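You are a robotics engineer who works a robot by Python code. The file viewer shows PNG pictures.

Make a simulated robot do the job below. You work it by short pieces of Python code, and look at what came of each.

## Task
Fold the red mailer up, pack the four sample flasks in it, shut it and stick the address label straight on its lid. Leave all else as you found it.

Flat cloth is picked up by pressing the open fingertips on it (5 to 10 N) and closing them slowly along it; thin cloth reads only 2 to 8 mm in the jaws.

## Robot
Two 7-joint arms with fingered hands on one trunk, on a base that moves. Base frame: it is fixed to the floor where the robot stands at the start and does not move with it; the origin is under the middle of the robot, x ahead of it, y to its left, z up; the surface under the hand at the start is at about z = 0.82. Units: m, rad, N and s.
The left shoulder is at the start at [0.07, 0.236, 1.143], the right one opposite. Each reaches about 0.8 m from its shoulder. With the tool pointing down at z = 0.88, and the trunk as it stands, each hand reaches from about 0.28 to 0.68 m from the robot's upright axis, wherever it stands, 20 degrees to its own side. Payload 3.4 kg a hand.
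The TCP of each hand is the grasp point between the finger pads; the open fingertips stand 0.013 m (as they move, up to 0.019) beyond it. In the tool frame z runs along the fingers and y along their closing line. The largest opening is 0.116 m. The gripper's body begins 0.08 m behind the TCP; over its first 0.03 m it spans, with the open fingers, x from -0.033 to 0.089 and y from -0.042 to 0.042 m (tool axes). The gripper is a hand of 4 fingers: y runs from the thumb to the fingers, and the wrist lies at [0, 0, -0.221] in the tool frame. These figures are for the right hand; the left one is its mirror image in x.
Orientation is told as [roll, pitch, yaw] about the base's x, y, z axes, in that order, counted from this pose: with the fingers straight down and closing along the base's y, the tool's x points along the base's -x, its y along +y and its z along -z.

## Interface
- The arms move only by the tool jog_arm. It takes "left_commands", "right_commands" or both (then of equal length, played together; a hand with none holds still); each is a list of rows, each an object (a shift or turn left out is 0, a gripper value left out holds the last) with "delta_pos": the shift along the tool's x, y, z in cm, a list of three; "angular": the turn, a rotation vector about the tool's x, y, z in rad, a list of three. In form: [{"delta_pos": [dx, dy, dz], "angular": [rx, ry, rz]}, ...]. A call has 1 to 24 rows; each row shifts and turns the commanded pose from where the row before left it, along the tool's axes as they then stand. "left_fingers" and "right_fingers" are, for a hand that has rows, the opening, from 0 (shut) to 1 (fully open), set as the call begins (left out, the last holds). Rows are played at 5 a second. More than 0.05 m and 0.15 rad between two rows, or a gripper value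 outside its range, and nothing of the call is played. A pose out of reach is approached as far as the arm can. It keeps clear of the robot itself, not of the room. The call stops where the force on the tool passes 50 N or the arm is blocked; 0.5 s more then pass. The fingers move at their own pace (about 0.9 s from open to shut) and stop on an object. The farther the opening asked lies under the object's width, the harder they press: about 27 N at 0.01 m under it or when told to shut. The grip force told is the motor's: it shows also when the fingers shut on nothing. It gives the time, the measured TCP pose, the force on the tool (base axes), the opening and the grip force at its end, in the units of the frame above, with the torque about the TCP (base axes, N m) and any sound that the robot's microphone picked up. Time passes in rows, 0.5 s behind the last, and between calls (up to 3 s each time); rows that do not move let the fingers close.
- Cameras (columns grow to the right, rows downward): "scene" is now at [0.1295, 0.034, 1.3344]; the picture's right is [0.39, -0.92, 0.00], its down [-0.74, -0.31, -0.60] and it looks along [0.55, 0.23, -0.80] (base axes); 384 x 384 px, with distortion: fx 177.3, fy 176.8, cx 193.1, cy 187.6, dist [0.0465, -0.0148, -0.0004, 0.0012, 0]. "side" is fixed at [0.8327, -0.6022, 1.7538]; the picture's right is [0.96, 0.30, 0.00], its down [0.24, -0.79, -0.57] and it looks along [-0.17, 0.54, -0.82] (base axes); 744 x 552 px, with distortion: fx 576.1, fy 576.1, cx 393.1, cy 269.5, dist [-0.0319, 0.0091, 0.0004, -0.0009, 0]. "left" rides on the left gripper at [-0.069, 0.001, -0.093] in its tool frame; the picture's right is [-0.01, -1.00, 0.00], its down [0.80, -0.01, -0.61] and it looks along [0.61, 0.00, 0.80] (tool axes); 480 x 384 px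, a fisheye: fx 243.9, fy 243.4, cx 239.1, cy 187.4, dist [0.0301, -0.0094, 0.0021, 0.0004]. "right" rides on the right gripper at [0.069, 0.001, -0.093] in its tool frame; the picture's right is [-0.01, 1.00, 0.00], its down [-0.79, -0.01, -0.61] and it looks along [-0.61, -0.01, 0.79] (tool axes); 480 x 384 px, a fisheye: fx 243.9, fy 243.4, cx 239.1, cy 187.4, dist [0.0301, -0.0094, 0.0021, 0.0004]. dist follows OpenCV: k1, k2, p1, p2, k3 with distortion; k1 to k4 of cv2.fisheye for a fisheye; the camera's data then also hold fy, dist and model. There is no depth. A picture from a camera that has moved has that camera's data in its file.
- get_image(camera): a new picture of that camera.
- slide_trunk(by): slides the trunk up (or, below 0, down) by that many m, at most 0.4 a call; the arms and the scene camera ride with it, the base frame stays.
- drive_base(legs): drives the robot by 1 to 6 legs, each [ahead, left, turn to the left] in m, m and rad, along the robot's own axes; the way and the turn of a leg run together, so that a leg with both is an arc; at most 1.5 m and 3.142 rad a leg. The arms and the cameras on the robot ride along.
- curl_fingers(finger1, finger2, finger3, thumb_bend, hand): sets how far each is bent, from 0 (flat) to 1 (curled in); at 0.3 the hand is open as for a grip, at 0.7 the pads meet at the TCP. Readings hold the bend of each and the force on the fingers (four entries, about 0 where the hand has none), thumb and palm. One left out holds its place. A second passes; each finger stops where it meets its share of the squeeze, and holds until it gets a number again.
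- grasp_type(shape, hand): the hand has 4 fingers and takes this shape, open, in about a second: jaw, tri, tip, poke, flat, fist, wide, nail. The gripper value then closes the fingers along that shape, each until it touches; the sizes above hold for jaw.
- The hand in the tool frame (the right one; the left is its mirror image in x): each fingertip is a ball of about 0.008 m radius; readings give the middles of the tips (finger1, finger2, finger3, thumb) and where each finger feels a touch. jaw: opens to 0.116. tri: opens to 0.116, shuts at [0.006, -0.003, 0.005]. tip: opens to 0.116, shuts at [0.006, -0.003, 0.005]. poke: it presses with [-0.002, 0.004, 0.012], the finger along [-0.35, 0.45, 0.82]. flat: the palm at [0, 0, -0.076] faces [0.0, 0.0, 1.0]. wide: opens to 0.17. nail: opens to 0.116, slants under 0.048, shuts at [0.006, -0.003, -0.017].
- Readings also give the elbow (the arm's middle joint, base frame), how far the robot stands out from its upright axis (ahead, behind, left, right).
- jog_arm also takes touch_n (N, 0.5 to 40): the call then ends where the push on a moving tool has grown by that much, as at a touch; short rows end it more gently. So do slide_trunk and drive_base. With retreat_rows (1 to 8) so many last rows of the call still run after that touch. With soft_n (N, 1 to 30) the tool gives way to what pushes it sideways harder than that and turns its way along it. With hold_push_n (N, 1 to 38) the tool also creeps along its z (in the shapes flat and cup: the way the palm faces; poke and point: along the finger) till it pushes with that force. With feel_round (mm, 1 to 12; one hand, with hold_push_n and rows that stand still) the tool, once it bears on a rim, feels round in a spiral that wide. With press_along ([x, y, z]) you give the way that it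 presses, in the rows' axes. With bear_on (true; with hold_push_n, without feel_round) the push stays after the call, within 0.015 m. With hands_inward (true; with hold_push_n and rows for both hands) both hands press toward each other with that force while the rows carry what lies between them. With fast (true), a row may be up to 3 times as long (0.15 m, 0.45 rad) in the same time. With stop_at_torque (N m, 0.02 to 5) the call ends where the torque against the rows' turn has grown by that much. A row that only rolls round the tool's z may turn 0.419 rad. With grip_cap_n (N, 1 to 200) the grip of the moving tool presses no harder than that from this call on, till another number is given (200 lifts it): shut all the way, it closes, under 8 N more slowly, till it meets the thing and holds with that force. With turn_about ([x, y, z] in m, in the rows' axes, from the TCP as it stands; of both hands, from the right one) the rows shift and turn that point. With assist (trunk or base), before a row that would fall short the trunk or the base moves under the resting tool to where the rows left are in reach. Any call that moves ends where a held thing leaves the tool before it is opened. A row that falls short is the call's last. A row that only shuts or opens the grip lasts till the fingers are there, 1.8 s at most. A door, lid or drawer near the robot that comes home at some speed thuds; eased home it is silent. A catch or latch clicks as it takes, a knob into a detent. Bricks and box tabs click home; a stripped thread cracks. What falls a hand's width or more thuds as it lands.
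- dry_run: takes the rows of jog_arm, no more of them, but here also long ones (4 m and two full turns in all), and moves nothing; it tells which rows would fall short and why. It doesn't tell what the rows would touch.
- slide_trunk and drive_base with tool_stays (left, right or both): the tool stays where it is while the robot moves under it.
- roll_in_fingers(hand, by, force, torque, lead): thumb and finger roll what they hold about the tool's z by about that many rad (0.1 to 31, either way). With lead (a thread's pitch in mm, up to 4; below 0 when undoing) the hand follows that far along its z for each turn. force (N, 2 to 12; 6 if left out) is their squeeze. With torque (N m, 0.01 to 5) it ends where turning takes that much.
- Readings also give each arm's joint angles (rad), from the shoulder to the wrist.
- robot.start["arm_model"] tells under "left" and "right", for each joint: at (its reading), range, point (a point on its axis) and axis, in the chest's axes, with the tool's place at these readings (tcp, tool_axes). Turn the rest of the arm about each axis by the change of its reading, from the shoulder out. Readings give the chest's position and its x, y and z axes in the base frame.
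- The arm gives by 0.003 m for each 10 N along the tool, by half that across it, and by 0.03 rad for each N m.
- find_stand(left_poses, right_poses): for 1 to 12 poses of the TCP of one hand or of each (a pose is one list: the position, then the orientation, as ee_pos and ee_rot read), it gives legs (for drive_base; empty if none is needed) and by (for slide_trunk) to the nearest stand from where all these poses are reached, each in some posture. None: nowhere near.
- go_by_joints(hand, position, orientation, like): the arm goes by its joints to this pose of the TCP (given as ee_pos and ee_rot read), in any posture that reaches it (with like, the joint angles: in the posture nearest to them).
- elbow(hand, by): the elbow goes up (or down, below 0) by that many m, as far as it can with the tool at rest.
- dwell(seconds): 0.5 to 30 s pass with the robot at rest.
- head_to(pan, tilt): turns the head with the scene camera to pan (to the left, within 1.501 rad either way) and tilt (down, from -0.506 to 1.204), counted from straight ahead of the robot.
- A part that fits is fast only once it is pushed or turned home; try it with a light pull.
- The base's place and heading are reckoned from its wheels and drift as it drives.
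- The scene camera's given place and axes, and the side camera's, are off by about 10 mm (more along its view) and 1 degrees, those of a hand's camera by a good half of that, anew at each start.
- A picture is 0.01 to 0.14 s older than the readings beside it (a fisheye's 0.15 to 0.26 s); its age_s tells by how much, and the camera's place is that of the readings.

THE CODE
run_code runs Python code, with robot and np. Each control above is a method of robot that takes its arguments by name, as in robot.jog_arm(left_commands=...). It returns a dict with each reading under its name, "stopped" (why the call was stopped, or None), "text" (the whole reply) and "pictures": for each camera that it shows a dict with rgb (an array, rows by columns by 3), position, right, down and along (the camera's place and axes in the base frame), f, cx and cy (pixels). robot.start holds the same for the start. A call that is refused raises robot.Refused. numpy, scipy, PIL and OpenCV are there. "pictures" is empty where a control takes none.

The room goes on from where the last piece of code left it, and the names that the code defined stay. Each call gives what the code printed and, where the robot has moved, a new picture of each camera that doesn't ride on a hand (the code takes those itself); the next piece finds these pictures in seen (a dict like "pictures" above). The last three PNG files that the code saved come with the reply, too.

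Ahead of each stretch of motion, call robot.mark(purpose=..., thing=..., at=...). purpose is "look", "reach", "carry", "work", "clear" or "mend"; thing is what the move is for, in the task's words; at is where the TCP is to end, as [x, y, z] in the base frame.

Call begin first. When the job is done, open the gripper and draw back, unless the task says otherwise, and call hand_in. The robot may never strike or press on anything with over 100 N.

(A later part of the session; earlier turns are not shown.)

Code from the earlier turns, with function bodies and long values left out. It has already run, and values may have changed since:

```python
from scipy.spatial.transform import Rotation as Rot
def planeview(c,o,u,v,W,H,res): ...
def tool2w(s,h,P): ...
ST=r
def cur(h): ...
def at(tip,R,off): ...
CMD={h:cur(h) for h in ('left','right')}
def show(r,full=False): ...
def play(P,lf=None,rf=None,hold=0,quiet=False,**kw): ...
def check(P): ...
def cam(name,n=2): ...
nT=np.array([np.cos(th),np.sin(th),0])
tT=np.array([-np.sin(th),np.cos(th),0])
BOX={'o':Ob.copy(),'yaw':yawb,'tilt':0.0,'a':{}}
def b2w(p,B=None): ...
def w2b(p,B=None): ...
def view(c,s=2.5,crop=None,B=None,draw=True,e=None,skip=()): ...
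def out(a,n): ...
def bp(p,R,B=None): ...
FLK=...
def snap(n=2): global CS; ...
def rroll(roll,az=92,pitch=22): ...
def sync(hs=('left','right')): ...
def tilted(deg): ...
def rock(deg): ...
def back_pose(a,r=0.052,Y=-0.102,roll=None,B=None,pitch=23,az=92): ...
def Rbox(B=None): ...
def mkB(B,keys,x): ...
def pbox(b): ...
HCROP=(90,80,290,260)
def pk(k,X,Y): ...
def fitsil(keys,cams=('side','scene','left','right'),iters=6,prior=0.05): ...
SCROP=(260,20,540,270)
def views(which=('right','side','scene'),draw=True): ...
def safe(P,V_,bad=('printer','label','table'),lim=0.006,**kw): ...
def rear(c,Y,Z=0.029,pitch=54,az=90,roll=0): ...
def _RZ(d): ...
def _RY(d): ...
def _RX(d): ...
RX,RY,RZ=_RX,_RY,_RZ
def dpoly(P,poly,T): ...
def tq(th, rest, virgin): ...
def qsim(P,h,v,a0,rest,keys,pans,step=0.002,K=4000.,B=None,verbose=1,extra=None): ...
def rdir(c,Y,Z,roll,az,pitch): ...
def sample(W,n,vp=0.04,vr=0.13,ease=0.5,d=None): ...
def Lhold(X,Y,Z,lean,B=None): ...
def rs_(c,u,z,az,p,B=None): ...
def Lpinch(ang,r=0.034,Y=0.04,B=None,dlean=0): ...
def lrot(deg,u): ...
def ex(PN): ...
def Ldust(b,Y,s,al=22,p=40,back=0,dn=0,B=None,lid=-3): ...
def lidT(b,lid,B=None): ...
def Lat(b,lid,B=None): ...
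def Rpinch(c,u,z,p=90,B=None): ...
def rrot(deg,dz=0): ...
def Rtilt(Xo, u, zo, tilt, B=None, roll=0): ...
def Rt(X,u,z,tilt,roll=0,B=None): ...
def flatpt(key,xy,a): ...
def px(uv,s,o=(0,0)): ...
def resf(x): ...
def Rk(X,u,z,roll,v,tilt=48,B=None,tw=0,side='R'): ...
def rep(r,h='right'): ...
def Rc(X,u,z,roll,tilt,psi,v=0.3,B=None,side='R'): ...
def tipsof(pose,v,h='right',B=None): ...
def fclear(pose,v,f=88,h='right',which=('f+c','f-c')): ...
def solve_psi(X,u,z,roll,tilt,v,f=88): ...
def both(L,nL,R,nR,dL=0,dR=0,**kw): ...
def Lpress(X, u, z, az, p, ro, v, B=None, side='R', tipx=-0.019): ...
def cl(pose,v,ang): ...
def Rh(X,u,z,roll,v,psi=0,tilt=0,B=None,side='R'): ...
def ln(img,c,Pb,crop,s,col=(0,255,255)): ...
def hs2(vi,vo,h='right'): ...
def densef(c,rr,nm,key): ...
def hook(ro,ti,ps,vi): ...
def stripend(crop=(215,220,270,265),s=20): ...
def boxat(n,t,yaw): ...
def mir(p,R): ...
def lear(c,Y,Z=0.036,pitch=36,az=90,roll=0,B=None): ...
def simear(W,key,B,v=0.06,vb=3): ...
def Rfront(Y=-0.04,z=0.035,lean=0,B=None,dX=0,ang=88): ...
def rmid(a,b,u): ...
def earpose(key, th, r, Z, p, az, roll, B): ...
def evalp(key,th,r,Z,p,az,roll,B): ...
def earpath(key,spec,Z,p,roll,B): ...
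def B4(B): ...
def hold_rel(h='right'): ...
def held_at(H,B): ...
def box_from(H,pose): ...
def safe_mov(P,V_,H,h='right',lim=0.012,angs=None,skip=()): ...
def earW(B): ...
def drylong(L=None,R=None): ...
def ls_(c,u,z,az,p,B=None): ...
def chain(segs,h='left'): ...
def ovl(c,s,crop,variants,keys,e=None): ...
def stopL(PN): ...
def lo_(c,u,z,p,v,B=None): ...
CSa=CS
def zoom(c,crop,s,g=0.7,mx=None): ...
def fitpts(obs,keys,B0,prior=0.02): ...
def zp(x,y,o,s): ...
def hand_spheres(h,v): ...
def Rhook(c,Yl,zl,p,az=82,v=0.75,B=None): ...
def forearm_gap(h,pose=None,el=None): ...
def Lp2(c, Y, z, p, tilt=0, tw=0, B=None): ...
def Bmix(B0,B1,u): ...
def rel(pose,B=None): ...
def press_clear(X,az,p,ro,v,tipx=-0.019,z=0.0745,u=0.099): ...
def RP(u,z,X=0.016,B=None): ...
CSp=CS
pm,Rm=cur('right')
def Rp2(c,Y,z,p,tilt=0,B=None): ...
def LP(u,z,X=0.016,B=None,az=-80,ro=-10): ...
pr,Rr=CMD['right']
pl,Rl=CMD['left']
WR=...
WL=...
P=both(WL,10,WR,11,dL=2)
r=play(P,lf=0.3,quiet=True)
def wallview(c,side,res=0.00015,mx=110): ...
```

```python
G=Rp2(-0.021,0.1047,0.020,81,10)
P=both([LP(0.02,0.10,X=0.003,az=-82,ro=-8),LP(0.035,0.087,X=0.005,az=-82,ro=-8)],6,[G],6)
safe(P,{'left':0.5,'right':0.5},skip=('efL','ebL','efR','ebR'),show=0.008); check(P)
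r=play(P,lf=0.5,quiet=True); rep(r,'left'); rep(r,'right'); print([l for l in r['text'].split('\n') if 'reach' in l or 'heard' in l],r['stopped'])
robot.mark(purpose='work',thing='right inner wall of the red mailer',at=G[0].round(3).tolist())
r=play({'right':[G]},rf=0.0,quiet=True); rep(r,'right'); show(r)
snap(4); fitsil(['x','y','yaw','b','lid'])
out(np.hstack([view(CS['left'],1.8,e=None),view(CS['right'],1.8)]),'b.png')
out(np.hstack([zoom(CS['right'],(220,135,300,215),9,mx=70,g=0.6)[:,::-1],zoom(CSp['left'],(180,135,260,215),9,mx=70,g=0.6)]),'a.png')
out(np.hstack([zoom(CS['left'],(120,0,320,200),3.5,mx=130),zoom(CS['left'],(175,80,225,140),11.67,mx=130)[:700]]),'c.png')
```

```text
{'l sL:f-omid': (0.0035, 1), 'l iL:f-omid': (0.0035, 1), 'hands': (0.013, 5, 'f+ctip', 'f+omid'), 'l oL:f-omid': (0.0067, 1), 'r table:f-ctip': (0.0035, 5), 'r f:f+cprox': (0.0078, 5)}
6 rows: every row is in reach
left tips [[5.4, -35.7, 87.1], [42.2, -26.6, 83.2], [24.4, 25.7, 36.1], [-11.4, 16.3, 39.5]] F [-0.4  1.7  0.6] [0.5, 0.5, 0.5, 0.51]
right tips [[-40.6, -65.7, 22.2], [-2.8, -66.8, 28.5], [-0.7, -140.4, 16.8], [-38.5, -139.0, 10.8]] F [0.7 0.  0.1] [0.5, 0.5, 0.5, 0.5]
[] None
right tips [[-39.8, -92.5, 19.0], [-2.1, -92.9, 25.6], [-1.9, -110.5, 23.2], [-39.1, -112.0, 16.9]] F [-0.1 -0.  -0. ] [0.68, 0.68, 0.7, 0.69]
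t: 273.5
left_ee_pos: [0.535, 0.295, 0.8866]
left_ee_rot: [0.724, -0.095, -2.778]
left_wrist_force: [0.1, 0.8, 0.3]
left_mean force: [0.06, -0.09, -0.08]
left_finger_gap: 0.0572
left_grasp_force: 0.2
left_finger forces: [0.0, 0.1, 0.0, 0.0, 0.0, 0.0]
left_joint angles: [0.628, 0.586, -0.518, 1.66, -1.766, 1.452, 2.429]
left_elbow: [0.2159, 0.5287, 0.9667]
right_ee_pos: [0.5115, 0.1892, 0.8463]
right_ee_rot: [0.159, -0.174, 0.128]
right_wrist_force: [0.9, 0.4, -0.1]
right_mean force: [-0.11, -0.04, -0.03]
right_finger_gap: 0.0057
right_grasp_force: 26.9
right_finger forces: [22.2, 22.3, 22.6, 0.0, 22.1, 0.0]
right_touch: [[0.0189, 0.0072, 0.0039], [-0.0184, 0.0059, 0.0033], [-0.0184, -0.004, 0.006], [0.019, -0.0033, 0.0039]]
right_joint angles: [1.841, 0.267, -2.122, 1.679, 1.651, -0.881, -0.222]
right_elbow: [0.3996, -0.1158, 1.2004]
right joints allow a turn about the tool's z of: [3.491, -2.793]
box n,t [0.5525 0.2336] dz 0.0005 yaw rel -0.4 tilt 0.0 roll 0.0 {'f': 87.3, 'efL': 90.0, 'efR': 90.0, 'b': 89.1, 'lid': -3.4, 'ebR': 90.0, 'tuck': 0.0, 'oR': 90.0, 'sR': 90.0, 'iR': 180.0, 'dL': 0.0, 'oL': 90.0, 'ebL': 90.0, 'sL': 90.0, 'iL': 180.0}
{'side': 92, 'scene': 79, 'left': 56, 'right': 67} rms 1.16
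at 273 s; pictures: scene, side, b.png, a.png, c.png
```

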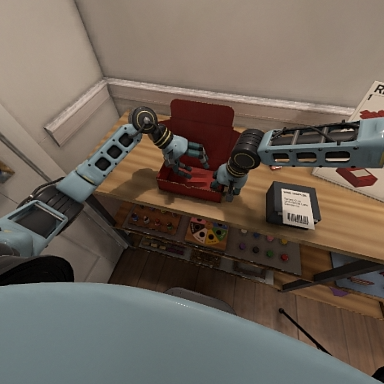

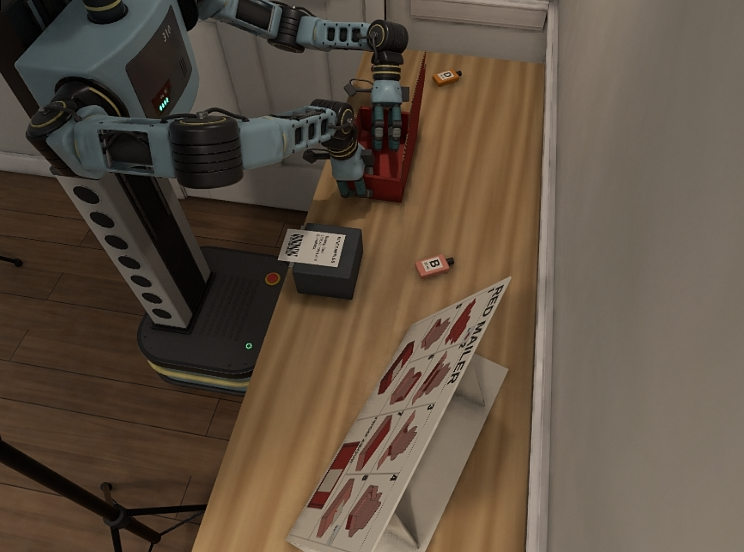

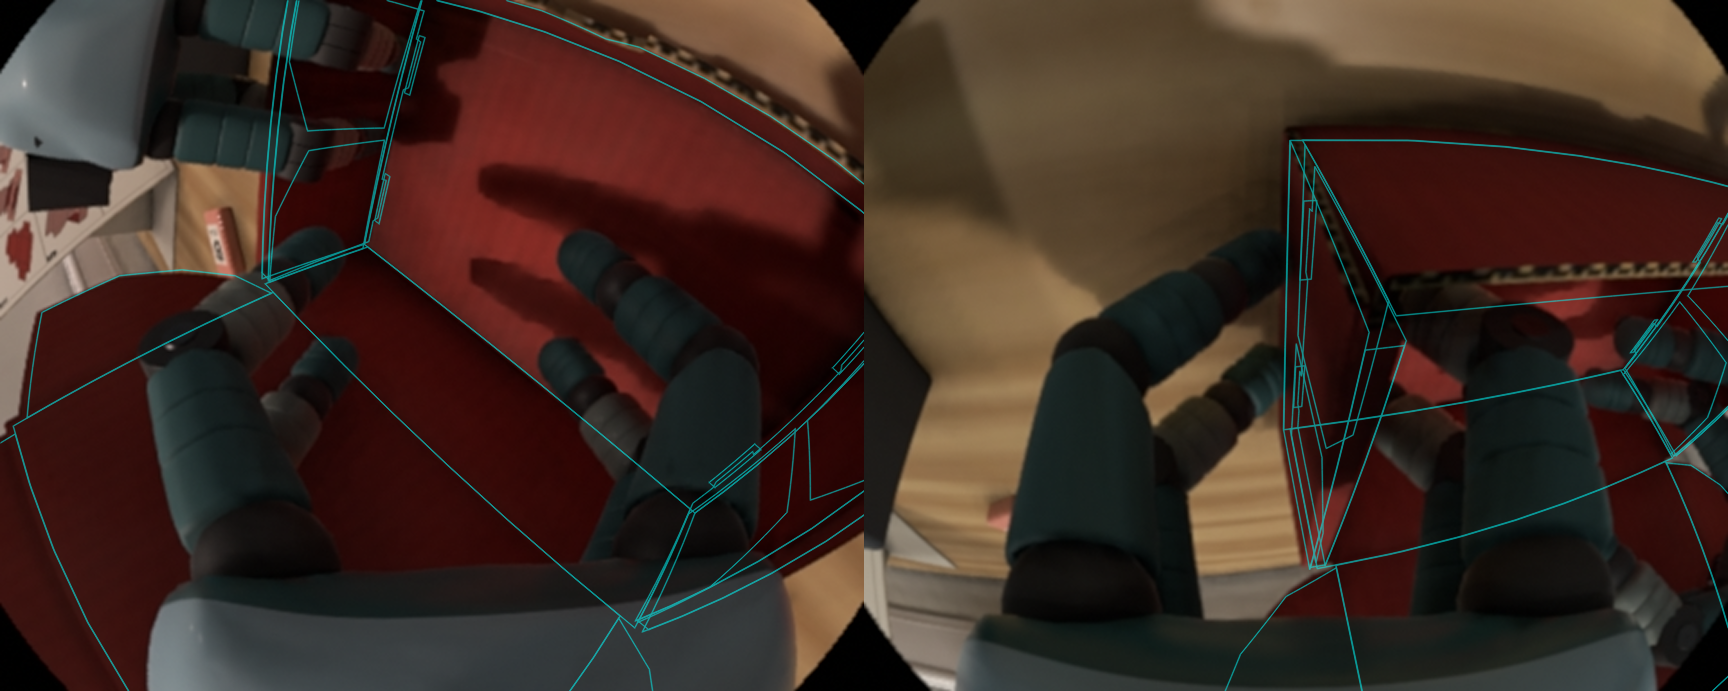

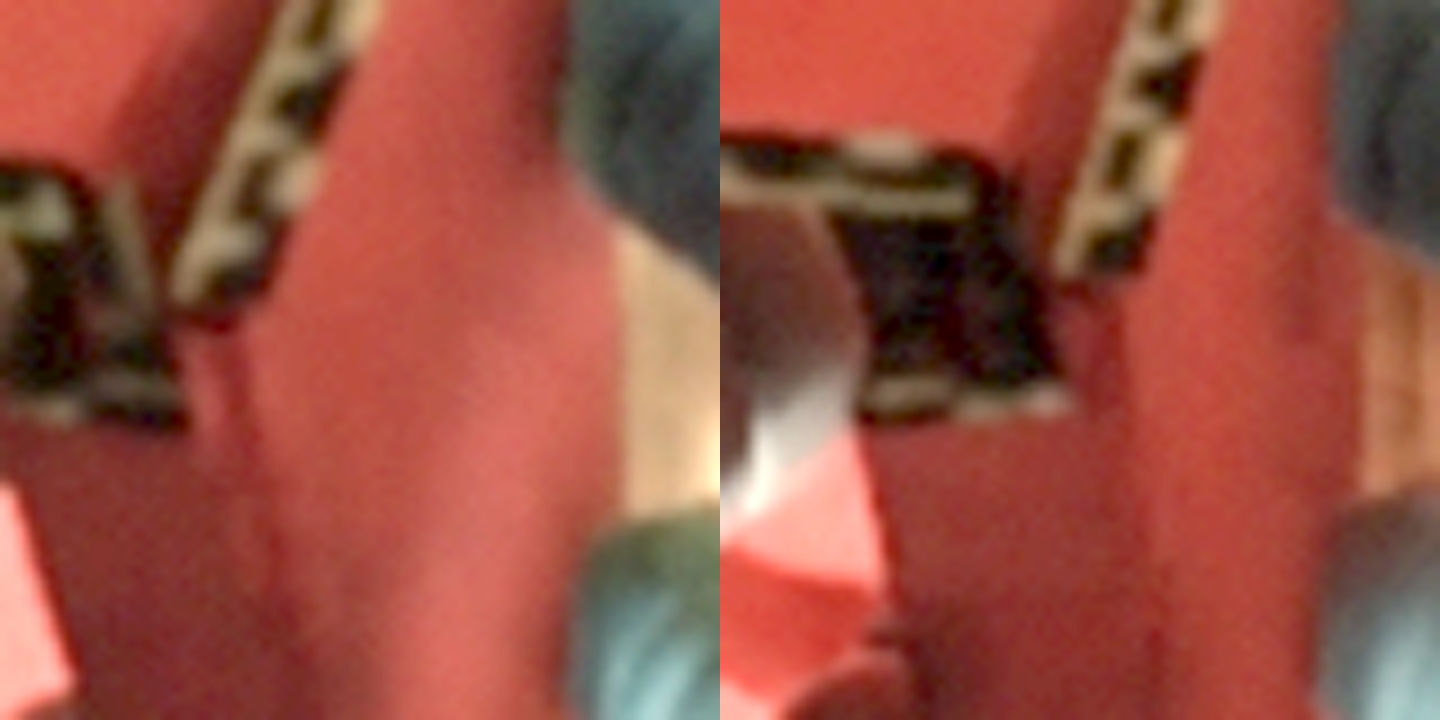

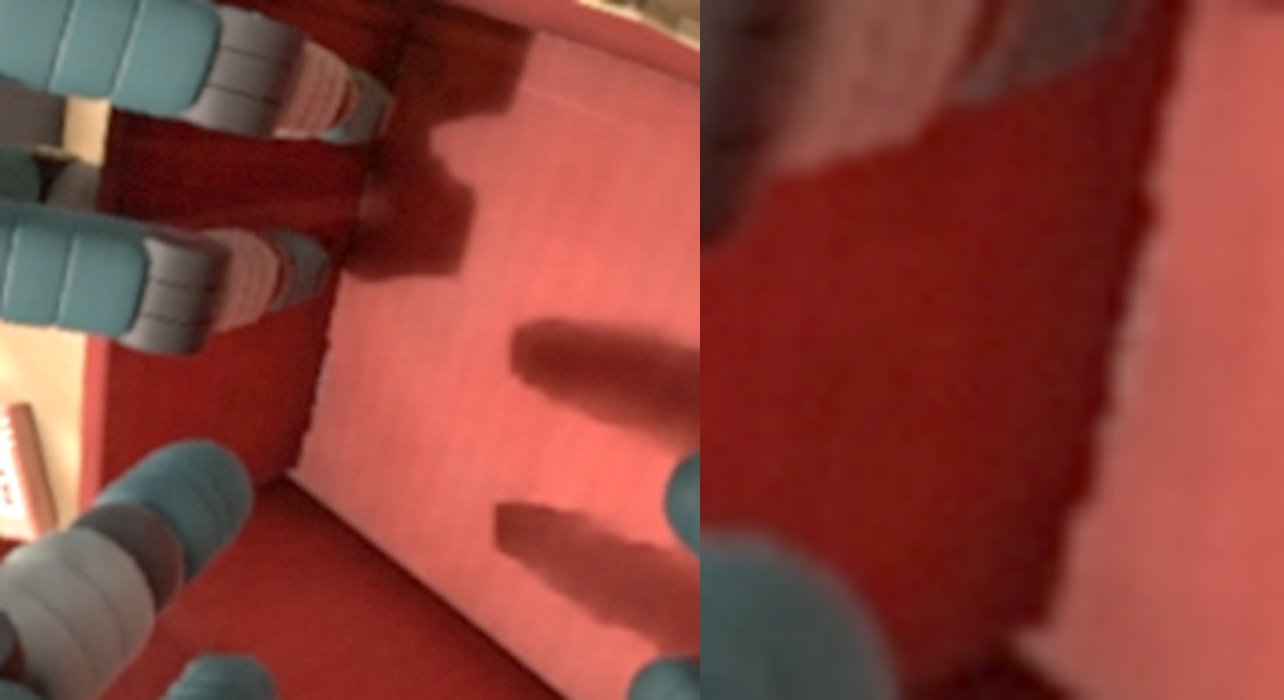

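```python
BOX['a'].update(b=87.4,lid=-0.8)
Rq=(CMD['right'][0]-[0,0,0.007],CMD['right'][1])
P=both([LP(0.07,0.088,X=0.016),LP(0.102,0.086,X=0.017),LP(0.1022,0.077,X=0.017)],7,[Rq],3)
safe(P,{'left':0.5,'right':0.05},skip=('efR','ebR','oR','iR','base'),show=0.008)
robot.mark(purpose='work',thing='top of the right side wall',at=P['left'][-1][0].round(3).tolist())
r=play(P,quiet=True); rep(r,'left'); rep(r,'right'); print([l for l in r['text'].split('\n') if 'reach' in l or 'heard' in l],r['stopped'])
snap(3); CSq=CS
tl=w2b(tool2w(r,'left',np.array(r['left_fingertips'])))[0]; print(tl)
out(np.hstack([zoom(CS['right'],(130,120,330,320),3.5,mx=130),zoom(CS['left'],(100,90,300,290),3.5,mx=130)]),'c.png')
```

```text
{'r table:f-ctip': (0.0005, 2), 'r f:f+cprox': (0.0065, 6), 'hands': (0.01, 5, 'f-ctip', 'f+omid'), 'r table:f+ctip': (0.0039, 6), 'r table:f-cmid': (0.0058, 2), 'r sR:f+cprox': (0.0067, 2), 'r table:f-otip': (0.0071, 2), 'l lid:f+omid': (0.0064, 6), 'l lid:f+otip': (0.0073, 6), 'l sR:f+ctip': (0.0025, 6), 'l sR:f+otip': (0.0032, 6)}
left tips [[16.1, -102.3, 77.4], [52.1, -90.9, 72.5], [29.8, -40.2, 25.6], [-5.1, -51.8, 30.0]] F [0.3 0.8 0.3] [0.5, 0.5, 0.5, 0.51]
right tips [[-39.4, -96.0, 18.7], [-1.7, -96.1, 25.6], [-1.3, -113.7, 23.1], [-39.4, -112.9, 15.8]] F [-2.3  0.5  9.3] [0.68, 0.68, 0.7, 0.69]
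[] None
[ 0.01610487 -0.10228789  0.07744128]
at 276 s; pictures: scene, side, c.png
```

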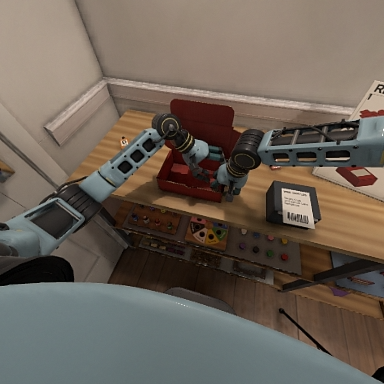

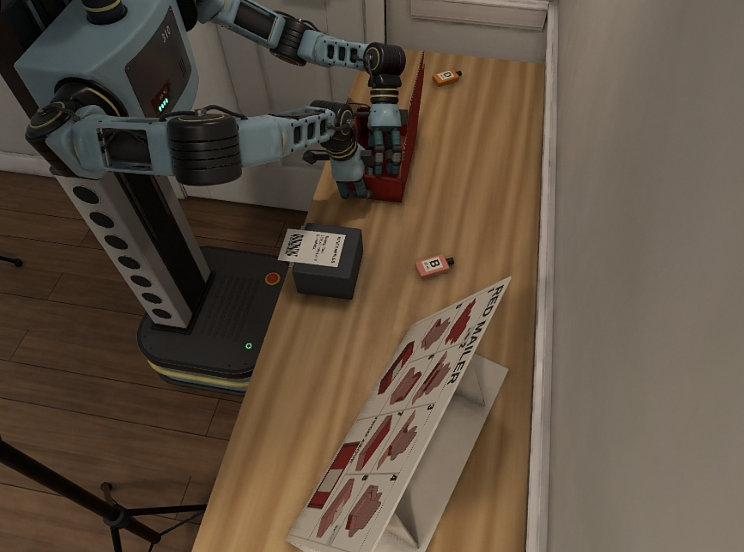

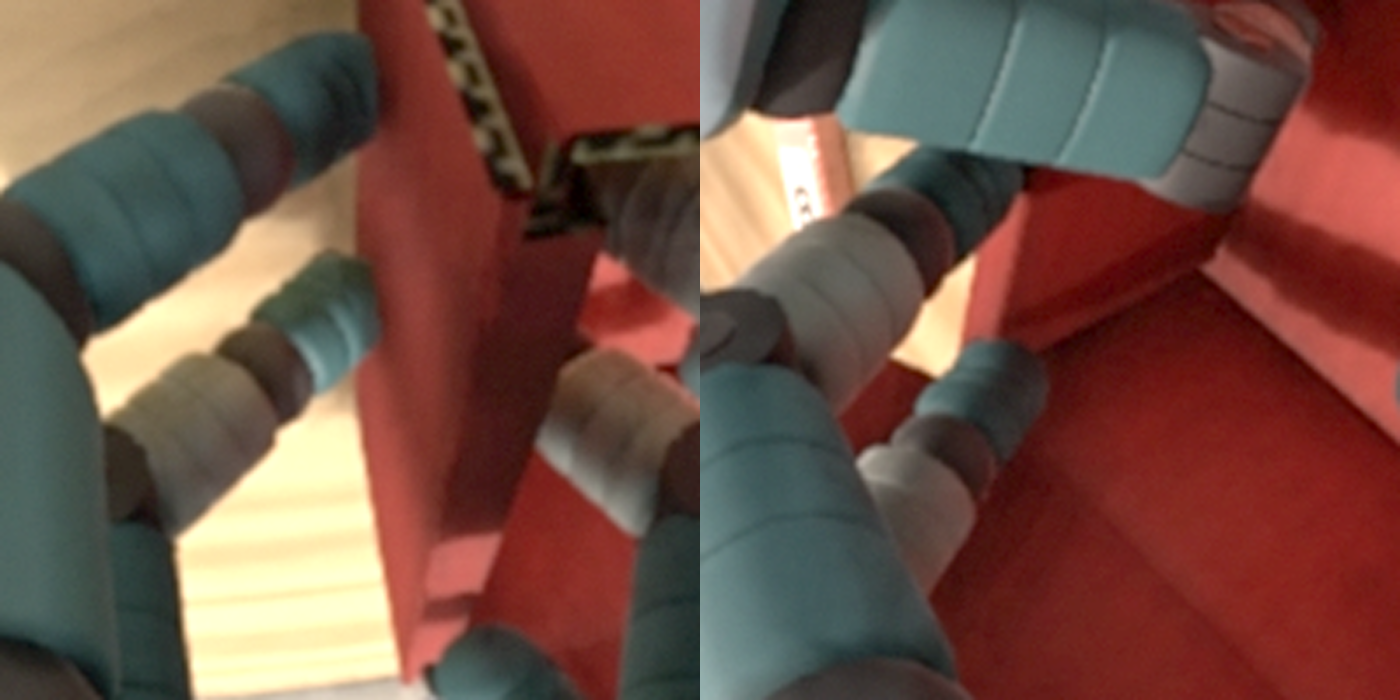

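```python
pl,Rl=CMD['left']; Yd=-Rbox()[:,1]
Pp={'left':[(pl+Yd*d,Rl) for d in (0.0015,0.0015,0.0007,0,-0.0008,-0.0016,-0.0024,-0.0024,-0.0024)]}
r=play(Pp,quiet=True,hold_push_n=28,press_along=(Rl.T@[0,0,-1.]).round(4).tolist()); rep(r,'left'); rep(r,'right'); show(r)
snap(4)
out(np.hstack([zoom(c['left'],(215,110,275,180),11,mx=130) for c in(CSq,CS)]),'a.png')
out(np.hstack([zoom(c['right'],(240,135,320,215),9,mx=70,g=0.6)[:,::-1] for c in(CSq,CS)]),'b.png')
out(np.hstack([zoom(CS['right'],(130,120,330,320),3.5,mx=130),zoom(CS['left'],(100,90,300,290),3.5,mx=130)]),'c.png')
```

```text
left tips [[16.0, -104.7, 69.5], [49.3, -88.8, 57.9], [29.2, -40.1, 9.5], [-7.3, -51.2, 13.1]] F [-3.5  3.  26.8] [0.44, 0.5, 0.52, 0.51]
right tips [[-39.4, -96.2, 18.6], [-1.7, -96.2, 25.5], [-1.3, -113.8, 23.1], [-38.7, -114.4, 16.0]] F [2.6 0.8 7.3] [0.68, 0.68, 0.7, 0.69]
t: 278.0
left_ee_pos: [0.5481, 0.2349, 0.8605]
left_ee_rot: [0.764, -0.122, -2.733]
left_wrist_force: [-2.5, 1.2, 30.0]
left_mean force: [-3.82, 2.54, 26.79]
left_finger_gap: 0.0592
left_grasp_force: 0.1
left_finger forces: [26.1, 0.0, 4.0, 0.1, 0.0, 0.0]
left_touch: [[-0.0188, 0.0426, 0.0085], -, [0.0227, -0.0382, 0.0127], -]
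left_joint angles: [0.641, 0.454, -0.613, 1.574, -1.857, 1.33, 2.494]
left_elbow: [0.2316, 0.495, 0.9531]
right_ee_pos: [0.5117, 0.1897, 0.846]
right_ee_rot: [0.162, -0.183, 0.128]
right_wrist_force: [1.7, 2.0, 7.7]
right_mean force: [2.54, 1.09, 7.27]
right_finger_gap: 0.0064
right_grasp_force: 26.5
right_finger forces: [26.4, 27.8, 26.8, 0.1, 25.9, 0.1]
right_touch: [[0.0191, 0.0067, 0.0023], [-0.0195, 0.0061, 0.0031], [-0.0188, -0.0027, 0.0051], [0.019, -0.0035, 0.0045]]
right_joint angles: [1.852, 0.255, -2.145, 1.667, 1.667, -0.859, -0.23]
right_elbow: [0.4011, -0.1129, 1.2032]
left joints allow a turn about the tool's z of: [5.411, -0.524]
at 278 s; pictures: scene, side, a.png, b.png, c.png
```

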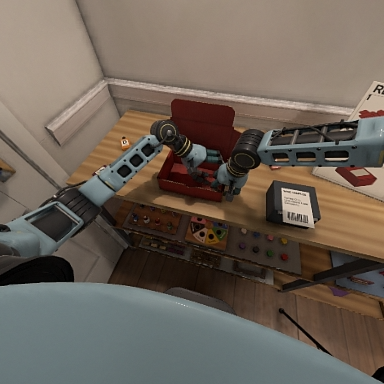

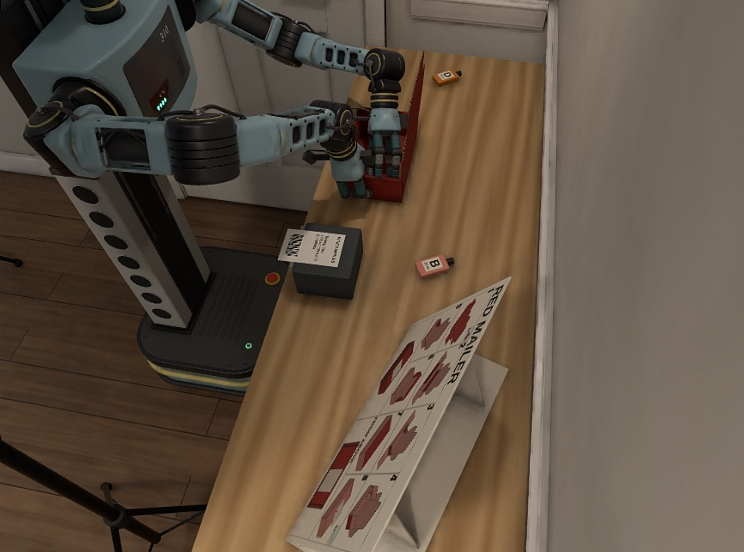

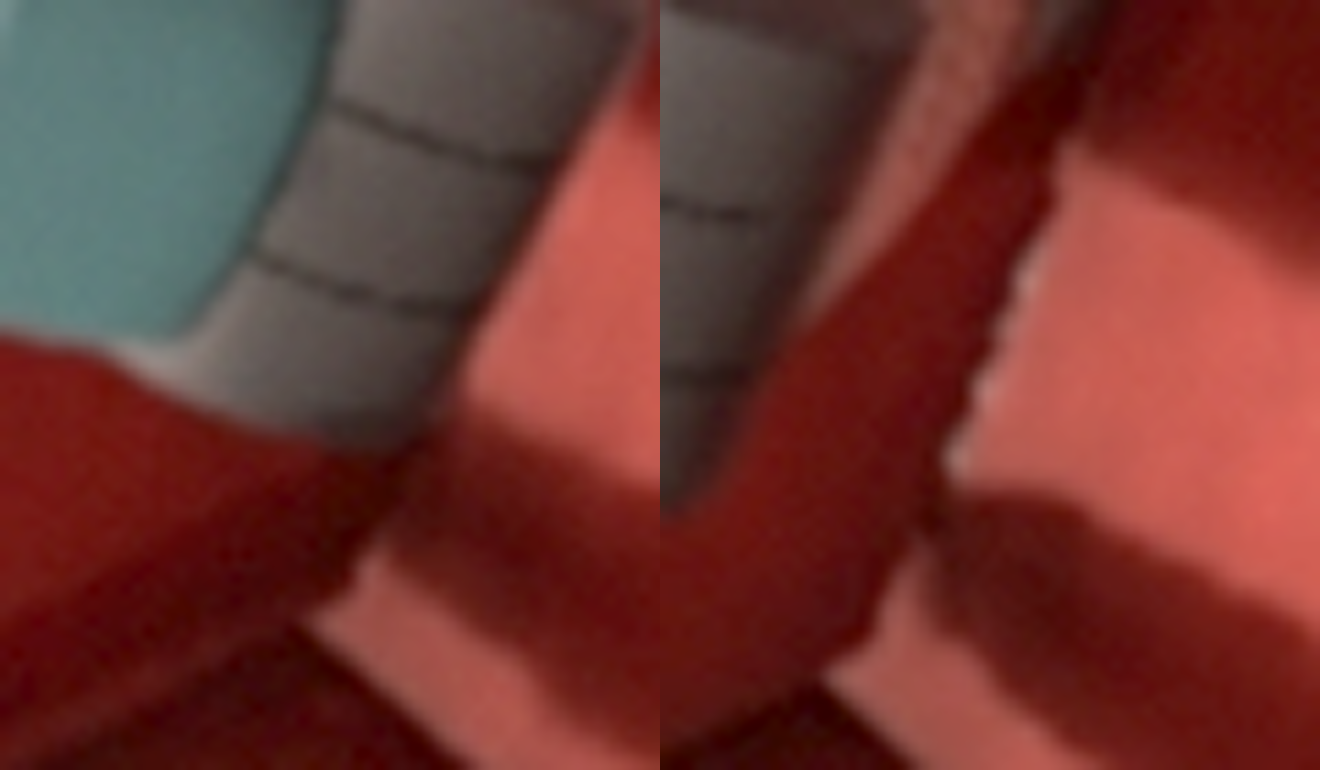

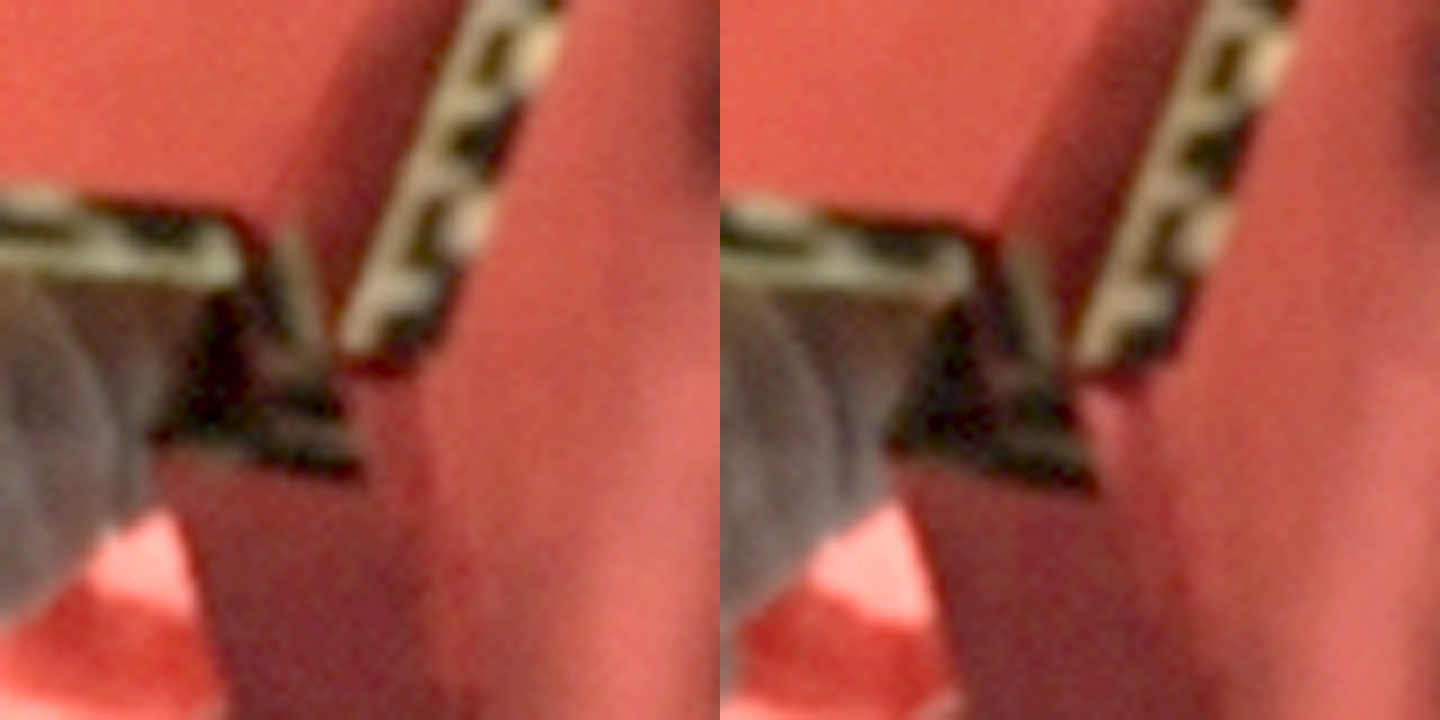

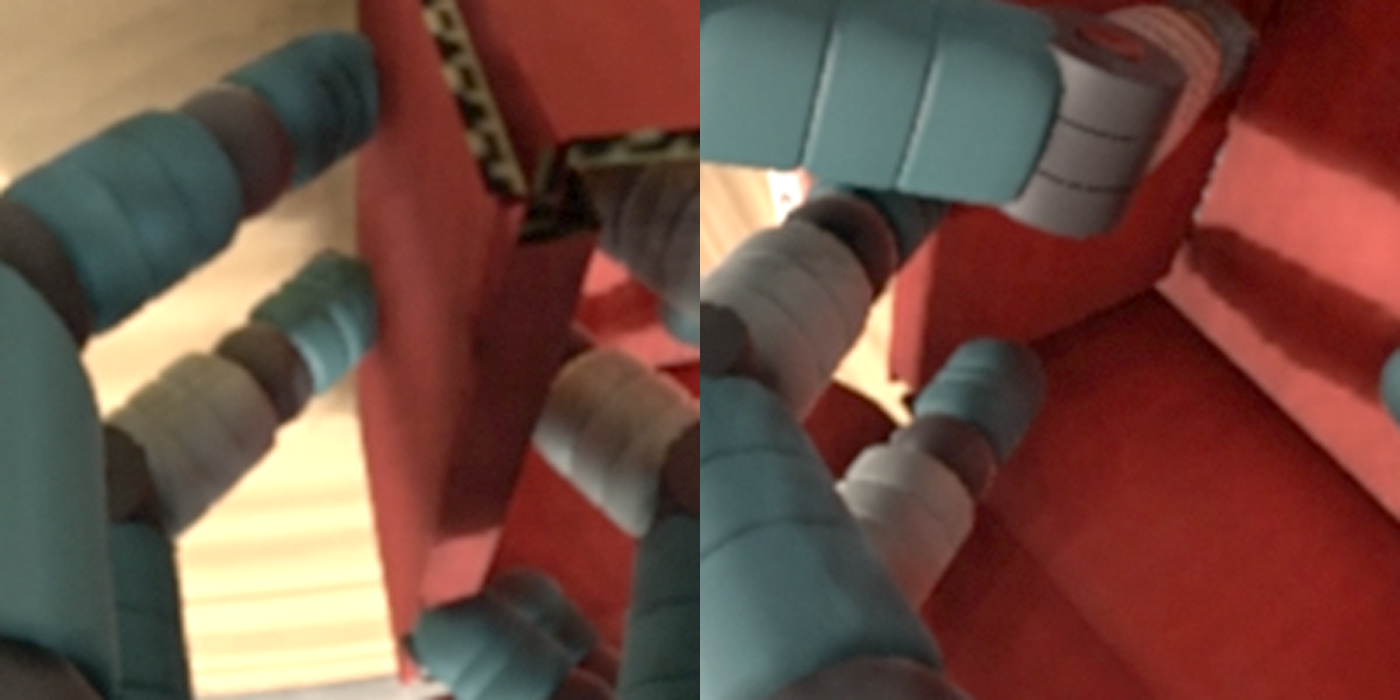

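```python
CS['side']=cam('side',8); CS['scene']=cam('scene',8)
print({k:np.round(v,4).tolist() if not isinstance(v,dict) else v for k,v in FLK.items()})
def tv(c,z,n0,n1,t0,t1,res=0.0004):
    W=int((t1-t0)/res); H=int((n1-n0)/res)
    im=planeview(c,n1*nT+t1*tT+[0,0,z],-tT,-nT,W,H,res).copy(); return im
out(np.hstack([zoom(CS['side'],(420,55,480,100),12,mx=220,g=0.9),zoom(CS['side'],(405,243,465,288),12,mx=220,g=0.9)]),'a.png')
out(np.hstack([zoom(CS['scene'],(108,128,143,163),16,mx=220,g=0.9),zoom(CS['scene'],(256,145,291,180),16,mx=220,g=0.9),zoom(CS['scene'],(85,155,120,190),16,mx=220,g=0.9)]),'b.png')
out(np.hstack([zoom(CSa['scene'],(85,155,120,190),16,mx=220,g=0.9),zoom(CSq['side'],(360,52,410,87),16,mx=220,g=0.9)]),'c.png')
```

```text
{'A': [[0.392, 0.6107, 0.8401], [0.4052, 0.6439, 0.8401], [0.4577, 0.622, 0.8401], [0.468, 0.6024, 0.8401], [0.4657, 0.5898, 0.8401], [0.4457, 0.5917, 0.8401]], 'D': [[0.556, 0.6224, 0.8401], [0.5974, 0.667, 0.8401], [0.6211, 0.6411, 0.8401], [0.5799, 0.5992, 0.8401]], 'B': [[0.6726, 0.044, 0.8401], [0.7197, 0.0755, 0.8401], [0.7398, 0.0517, 0.8401], [0.6926, 0.0176, 0.8401]], 'P': [[0.4563, 0.0336, 0.8936], [0.5615, 0.049, 0.8932], [0.5786, -0.0662, 0.8935], [0.4742, -0.082, 0.8931]]}
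at 278 s; pictures: a.png, b.png, c.png
```

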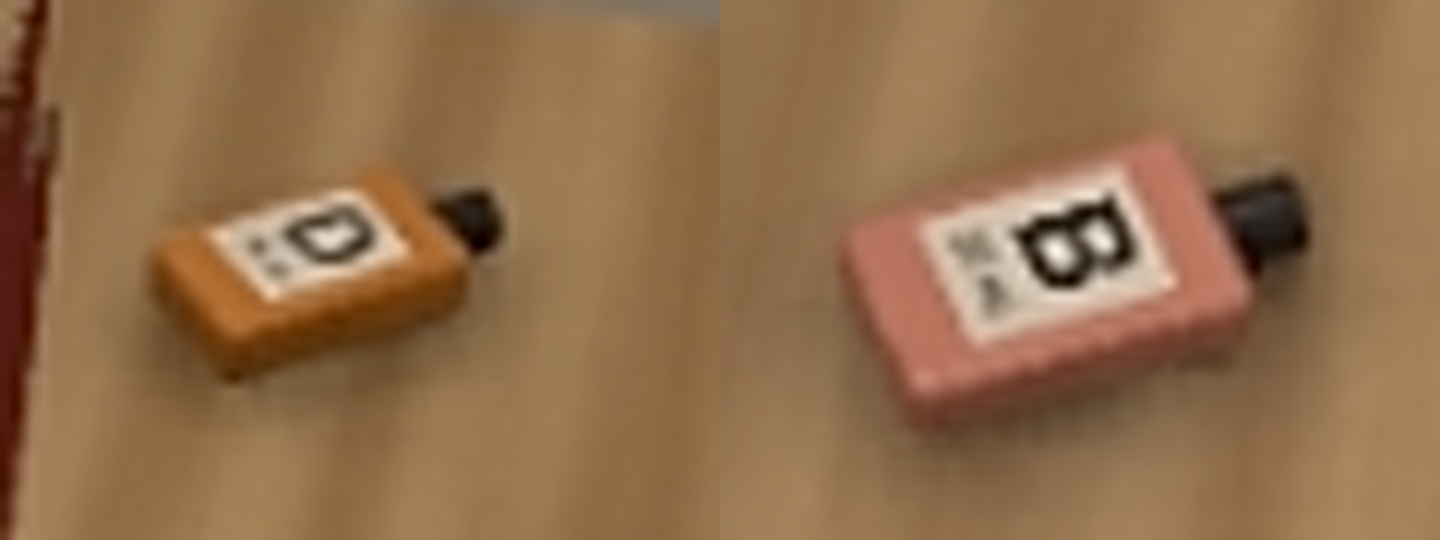

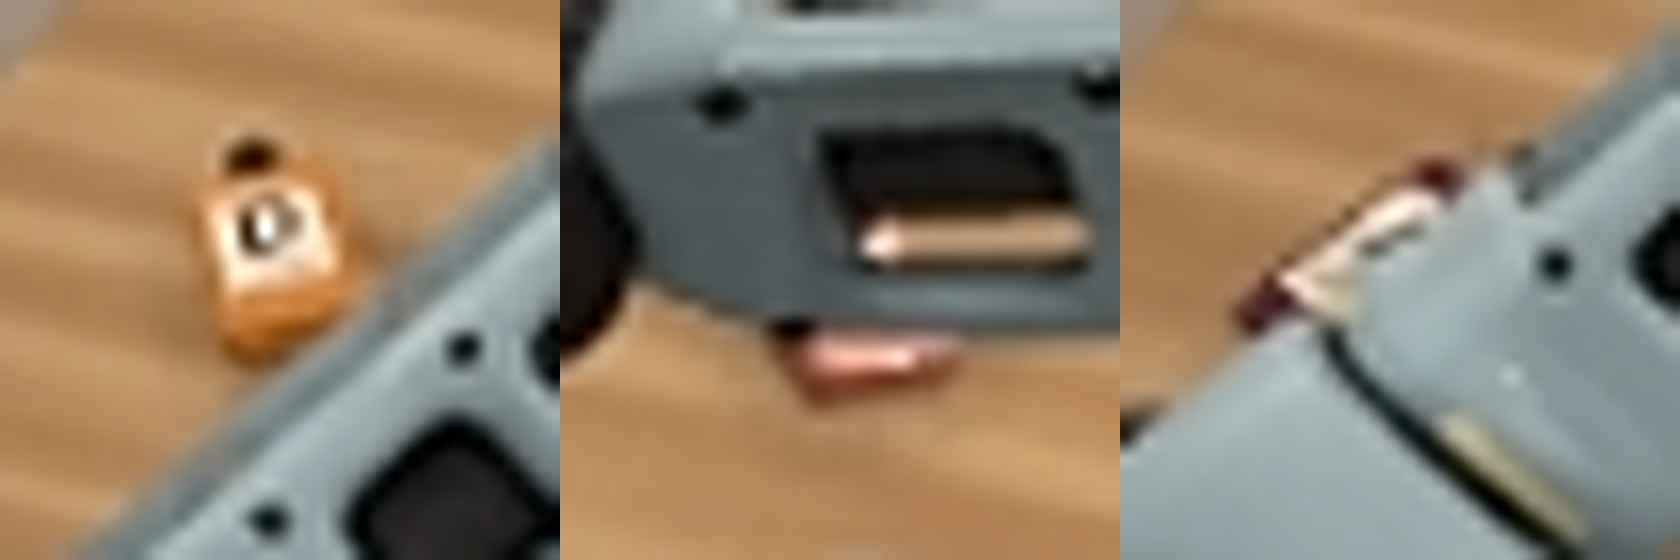

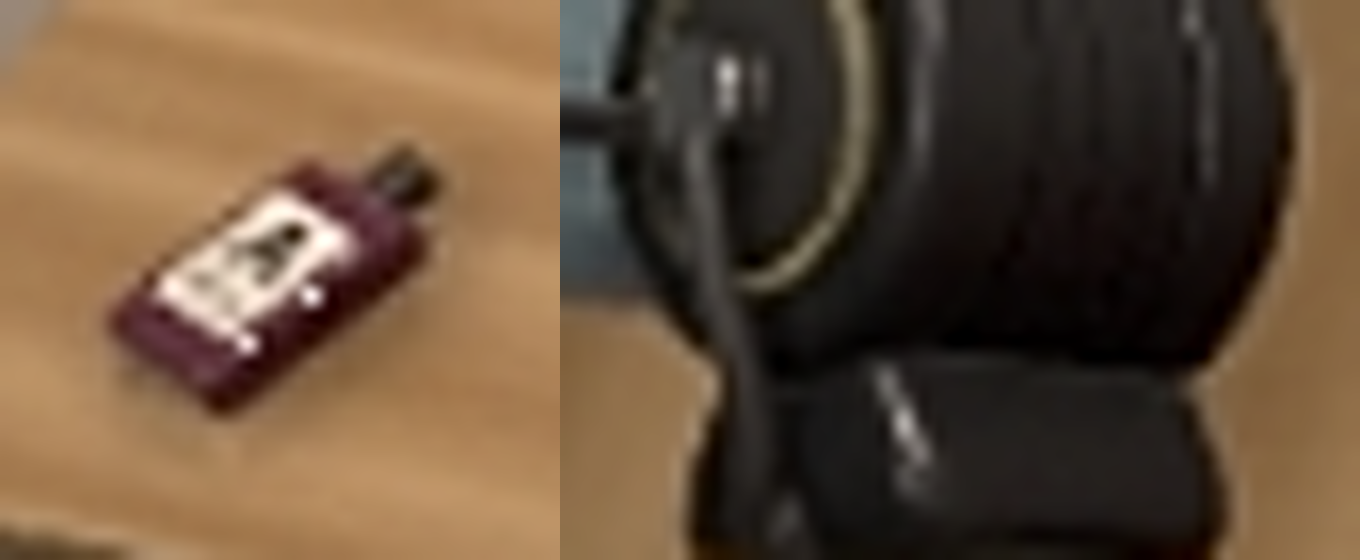

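```python
import inspect
print(BOX); print(CMD); print(cur('left')); print(cur('right'))
```

```text
{'o': array([0.5203113 , 0.29850775, 0.8218    ]), 'yaw': np.float64(6.5534716074252755), 'tilt': 0, 'a': {'f': 87.3, 'efL': 90, 'efR': 90, 'b': 87.4, 'lid': -0.8, 'ebR': 90, 'tuck': 0, 'oR': 90, 'sR': 90, 'iR': 180, 'dL': 0, 'oL': 90, 'ebL': 90, 'sL': 90, 'iL': 180}, 'roll': 0}
{'left': (array([0.5481, 0.2349, 0.8605]), array([[ 0.91085998,  0.36415499,  0.19422986],
       [ 0.39436505, -0.62918289, -0.66977989],
       [-0.12169758,  0.68667316, -0.71670752]])), 'right': (array([0.51128655, 0.18731037, 0.83966342]), array([[-0.97729753, -0.14870376,  0.1509196 ],
       [-0.12139129,  0.97680774,  0.17638252],
       [-0.17364818,  0.15405787, -0.97268314]]))}
(array([0.5481, 0.2349, 0.8605]), array([[ 0.91085998,  0.36415499,  0.19422986],
       [ 0.39436505, -0.62918289, -0.66977989],
       [-0.12169758,  0.68667316, -0.71670752]]))
(array([0.5117, 0.1897, 0.846 ]), array([[-0.97525796, -0.15509129,  0.15753922],
       [-0.12551927,  0.97508616,  0.1828986 ],
       [-0.18198029,  0.15859911, -0.97042748]]))
at 278 s; pictures: none, as the robot has not moved
```

```python
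print(FLK); print(ST['text'])
snap(2)
out(view(CS['side'],1.5,draw=False),'a.png'); out(view(CS['scene'],2.5,draw=False),'b.png')
```

```text
{'A': array([[0.39200745, 0.6107491 , 0.84010482],
       [0.40518819, 0.64386497, 0.84010482],
       [0.45765437, 0.622047  , 0.84010482],
       [0.46797934, 0.60237221, 0.84010482],
       [0.46567874, 0.58983712, 0.84010482],
       [0.44565615, 0.59166664, 0.84010482]]), 'D': array([[0.55600649, 0.62238245, 0.84010482],
       [0.59742836, 0.6670129 , 0.84010482],
       [0.62107774, 0.64109079, 0.84010482],
       [0.57986729, 0.59923791, 0.84010482]]), 'B': array([[0.67260572, 0.04397779, 0.84010482],
       [0.71972163, 0.07552827, 0.84010482],
       [0.73977038, 0.05172095, 0.84010482],
       [0.69255188, 0.01756336, 0.84010482]]), 'P': array([[ 0.45627487,  0.03358465,  0.89362806],
       [ 0.5615387 ,  0.04904524,  0.89316043],
       [ 0.5785565 , -0.06617077,  0.8935215 ],
       [ 0.47423496, -0.08198825,  0.89312111]])}
t: 278.0
left_ee_pos: [0.5481, 0.2349, 0.8605]
left_ee_rot: [0.764, -0.122, -2.733]
left_wrist_force: [-2.5, 1.2, 30.0]
left_mean force: [-3.82, 2.54, 26.79]
left_moment: [-1.06, -0.12, -0.14]
left_finger_gap: 0.0592
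left_grasp_force: 0.1
left_shape: jaw
left_bend: [0.44, 0.5, 0.52, 0.51]
left_finger forces: [26.1, 0.0, 4.0, 0.1, 0.0, 0.0]
left_fingertips: [[-0.0189, 0.0454, 0.0038], [0.0187, 0.0365, 0.005], [0.0195, -0.035, 0.0039], [-0.0188, -0.0357, 0.0047]]
left_touch: [[-0.0188, 0.0426, 0.0085], -, [0.0227, -0.0382, 0.0127], -]
left_joint angles: [0.641, 0.454, -0.613, 1.574, -1.857, 1.33, 2.494]
left_elbow: [0.2316, 0.495, 0.9531]
right_ee_pos: [0.5117, 0.1897, 0.846]
right_ee_rot: [0.162, -0.183, 0.128]
right_wrist_force: [1.7, 2.0, 7.7]
right_mean force: [2.54, 1.09, 7.27]
right_moment: [-0.1, -0.02, -0.03]
right_finger_gap: 0.0064
right_grasp_force: 26.5
right_shape: jaw
right_bend: [0.68, 0.68, 0.7, 0.69]
right_finger forces: [26.4, 27.8, 26.8, 0.1, 25.9, 0.1]
right_fingertips: [[0.019, 0.0107, 0.004], [-0.0193, 0.0102, 0.0039], [-0.019, -0.0076, 0.0035], [0.019, -0.0077, 0.0036]]
right_touch: [[0.0191, 0.0067, 0.0023], [-0.0195, 0.0061, 0.0031], [-0.0188, -0.0027, 0.0051], [0.019, -0.0035, 0.0045]]
right_joint angles: [1.852, 0.255, -2.145, 1.667, 1.667, -0.859, -0.23]
right_elbow: [0.4011, -0.1129, 1.2032]
left joints allow a turn about the tool's z of: [5.411, -0.524]
trunk travel left (down, up): [-0.65, 0.29]
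robot x, y, heading: [0.0326, 0.1302, 0.122]
stands out: [0.565, 0.263, 0.418, 0.349]
chest position: [0.0334, 0.1283, 1.1414]
chest axes: [[0.9924, 0.1229, 0.0016], [-0.1229, 0.9924, -0.001], [-0.0017, 0.0008, 1.0]]
head pan, tilt: [0.25, 0.951]
at 278 s; pictures: a.png, b.png
```

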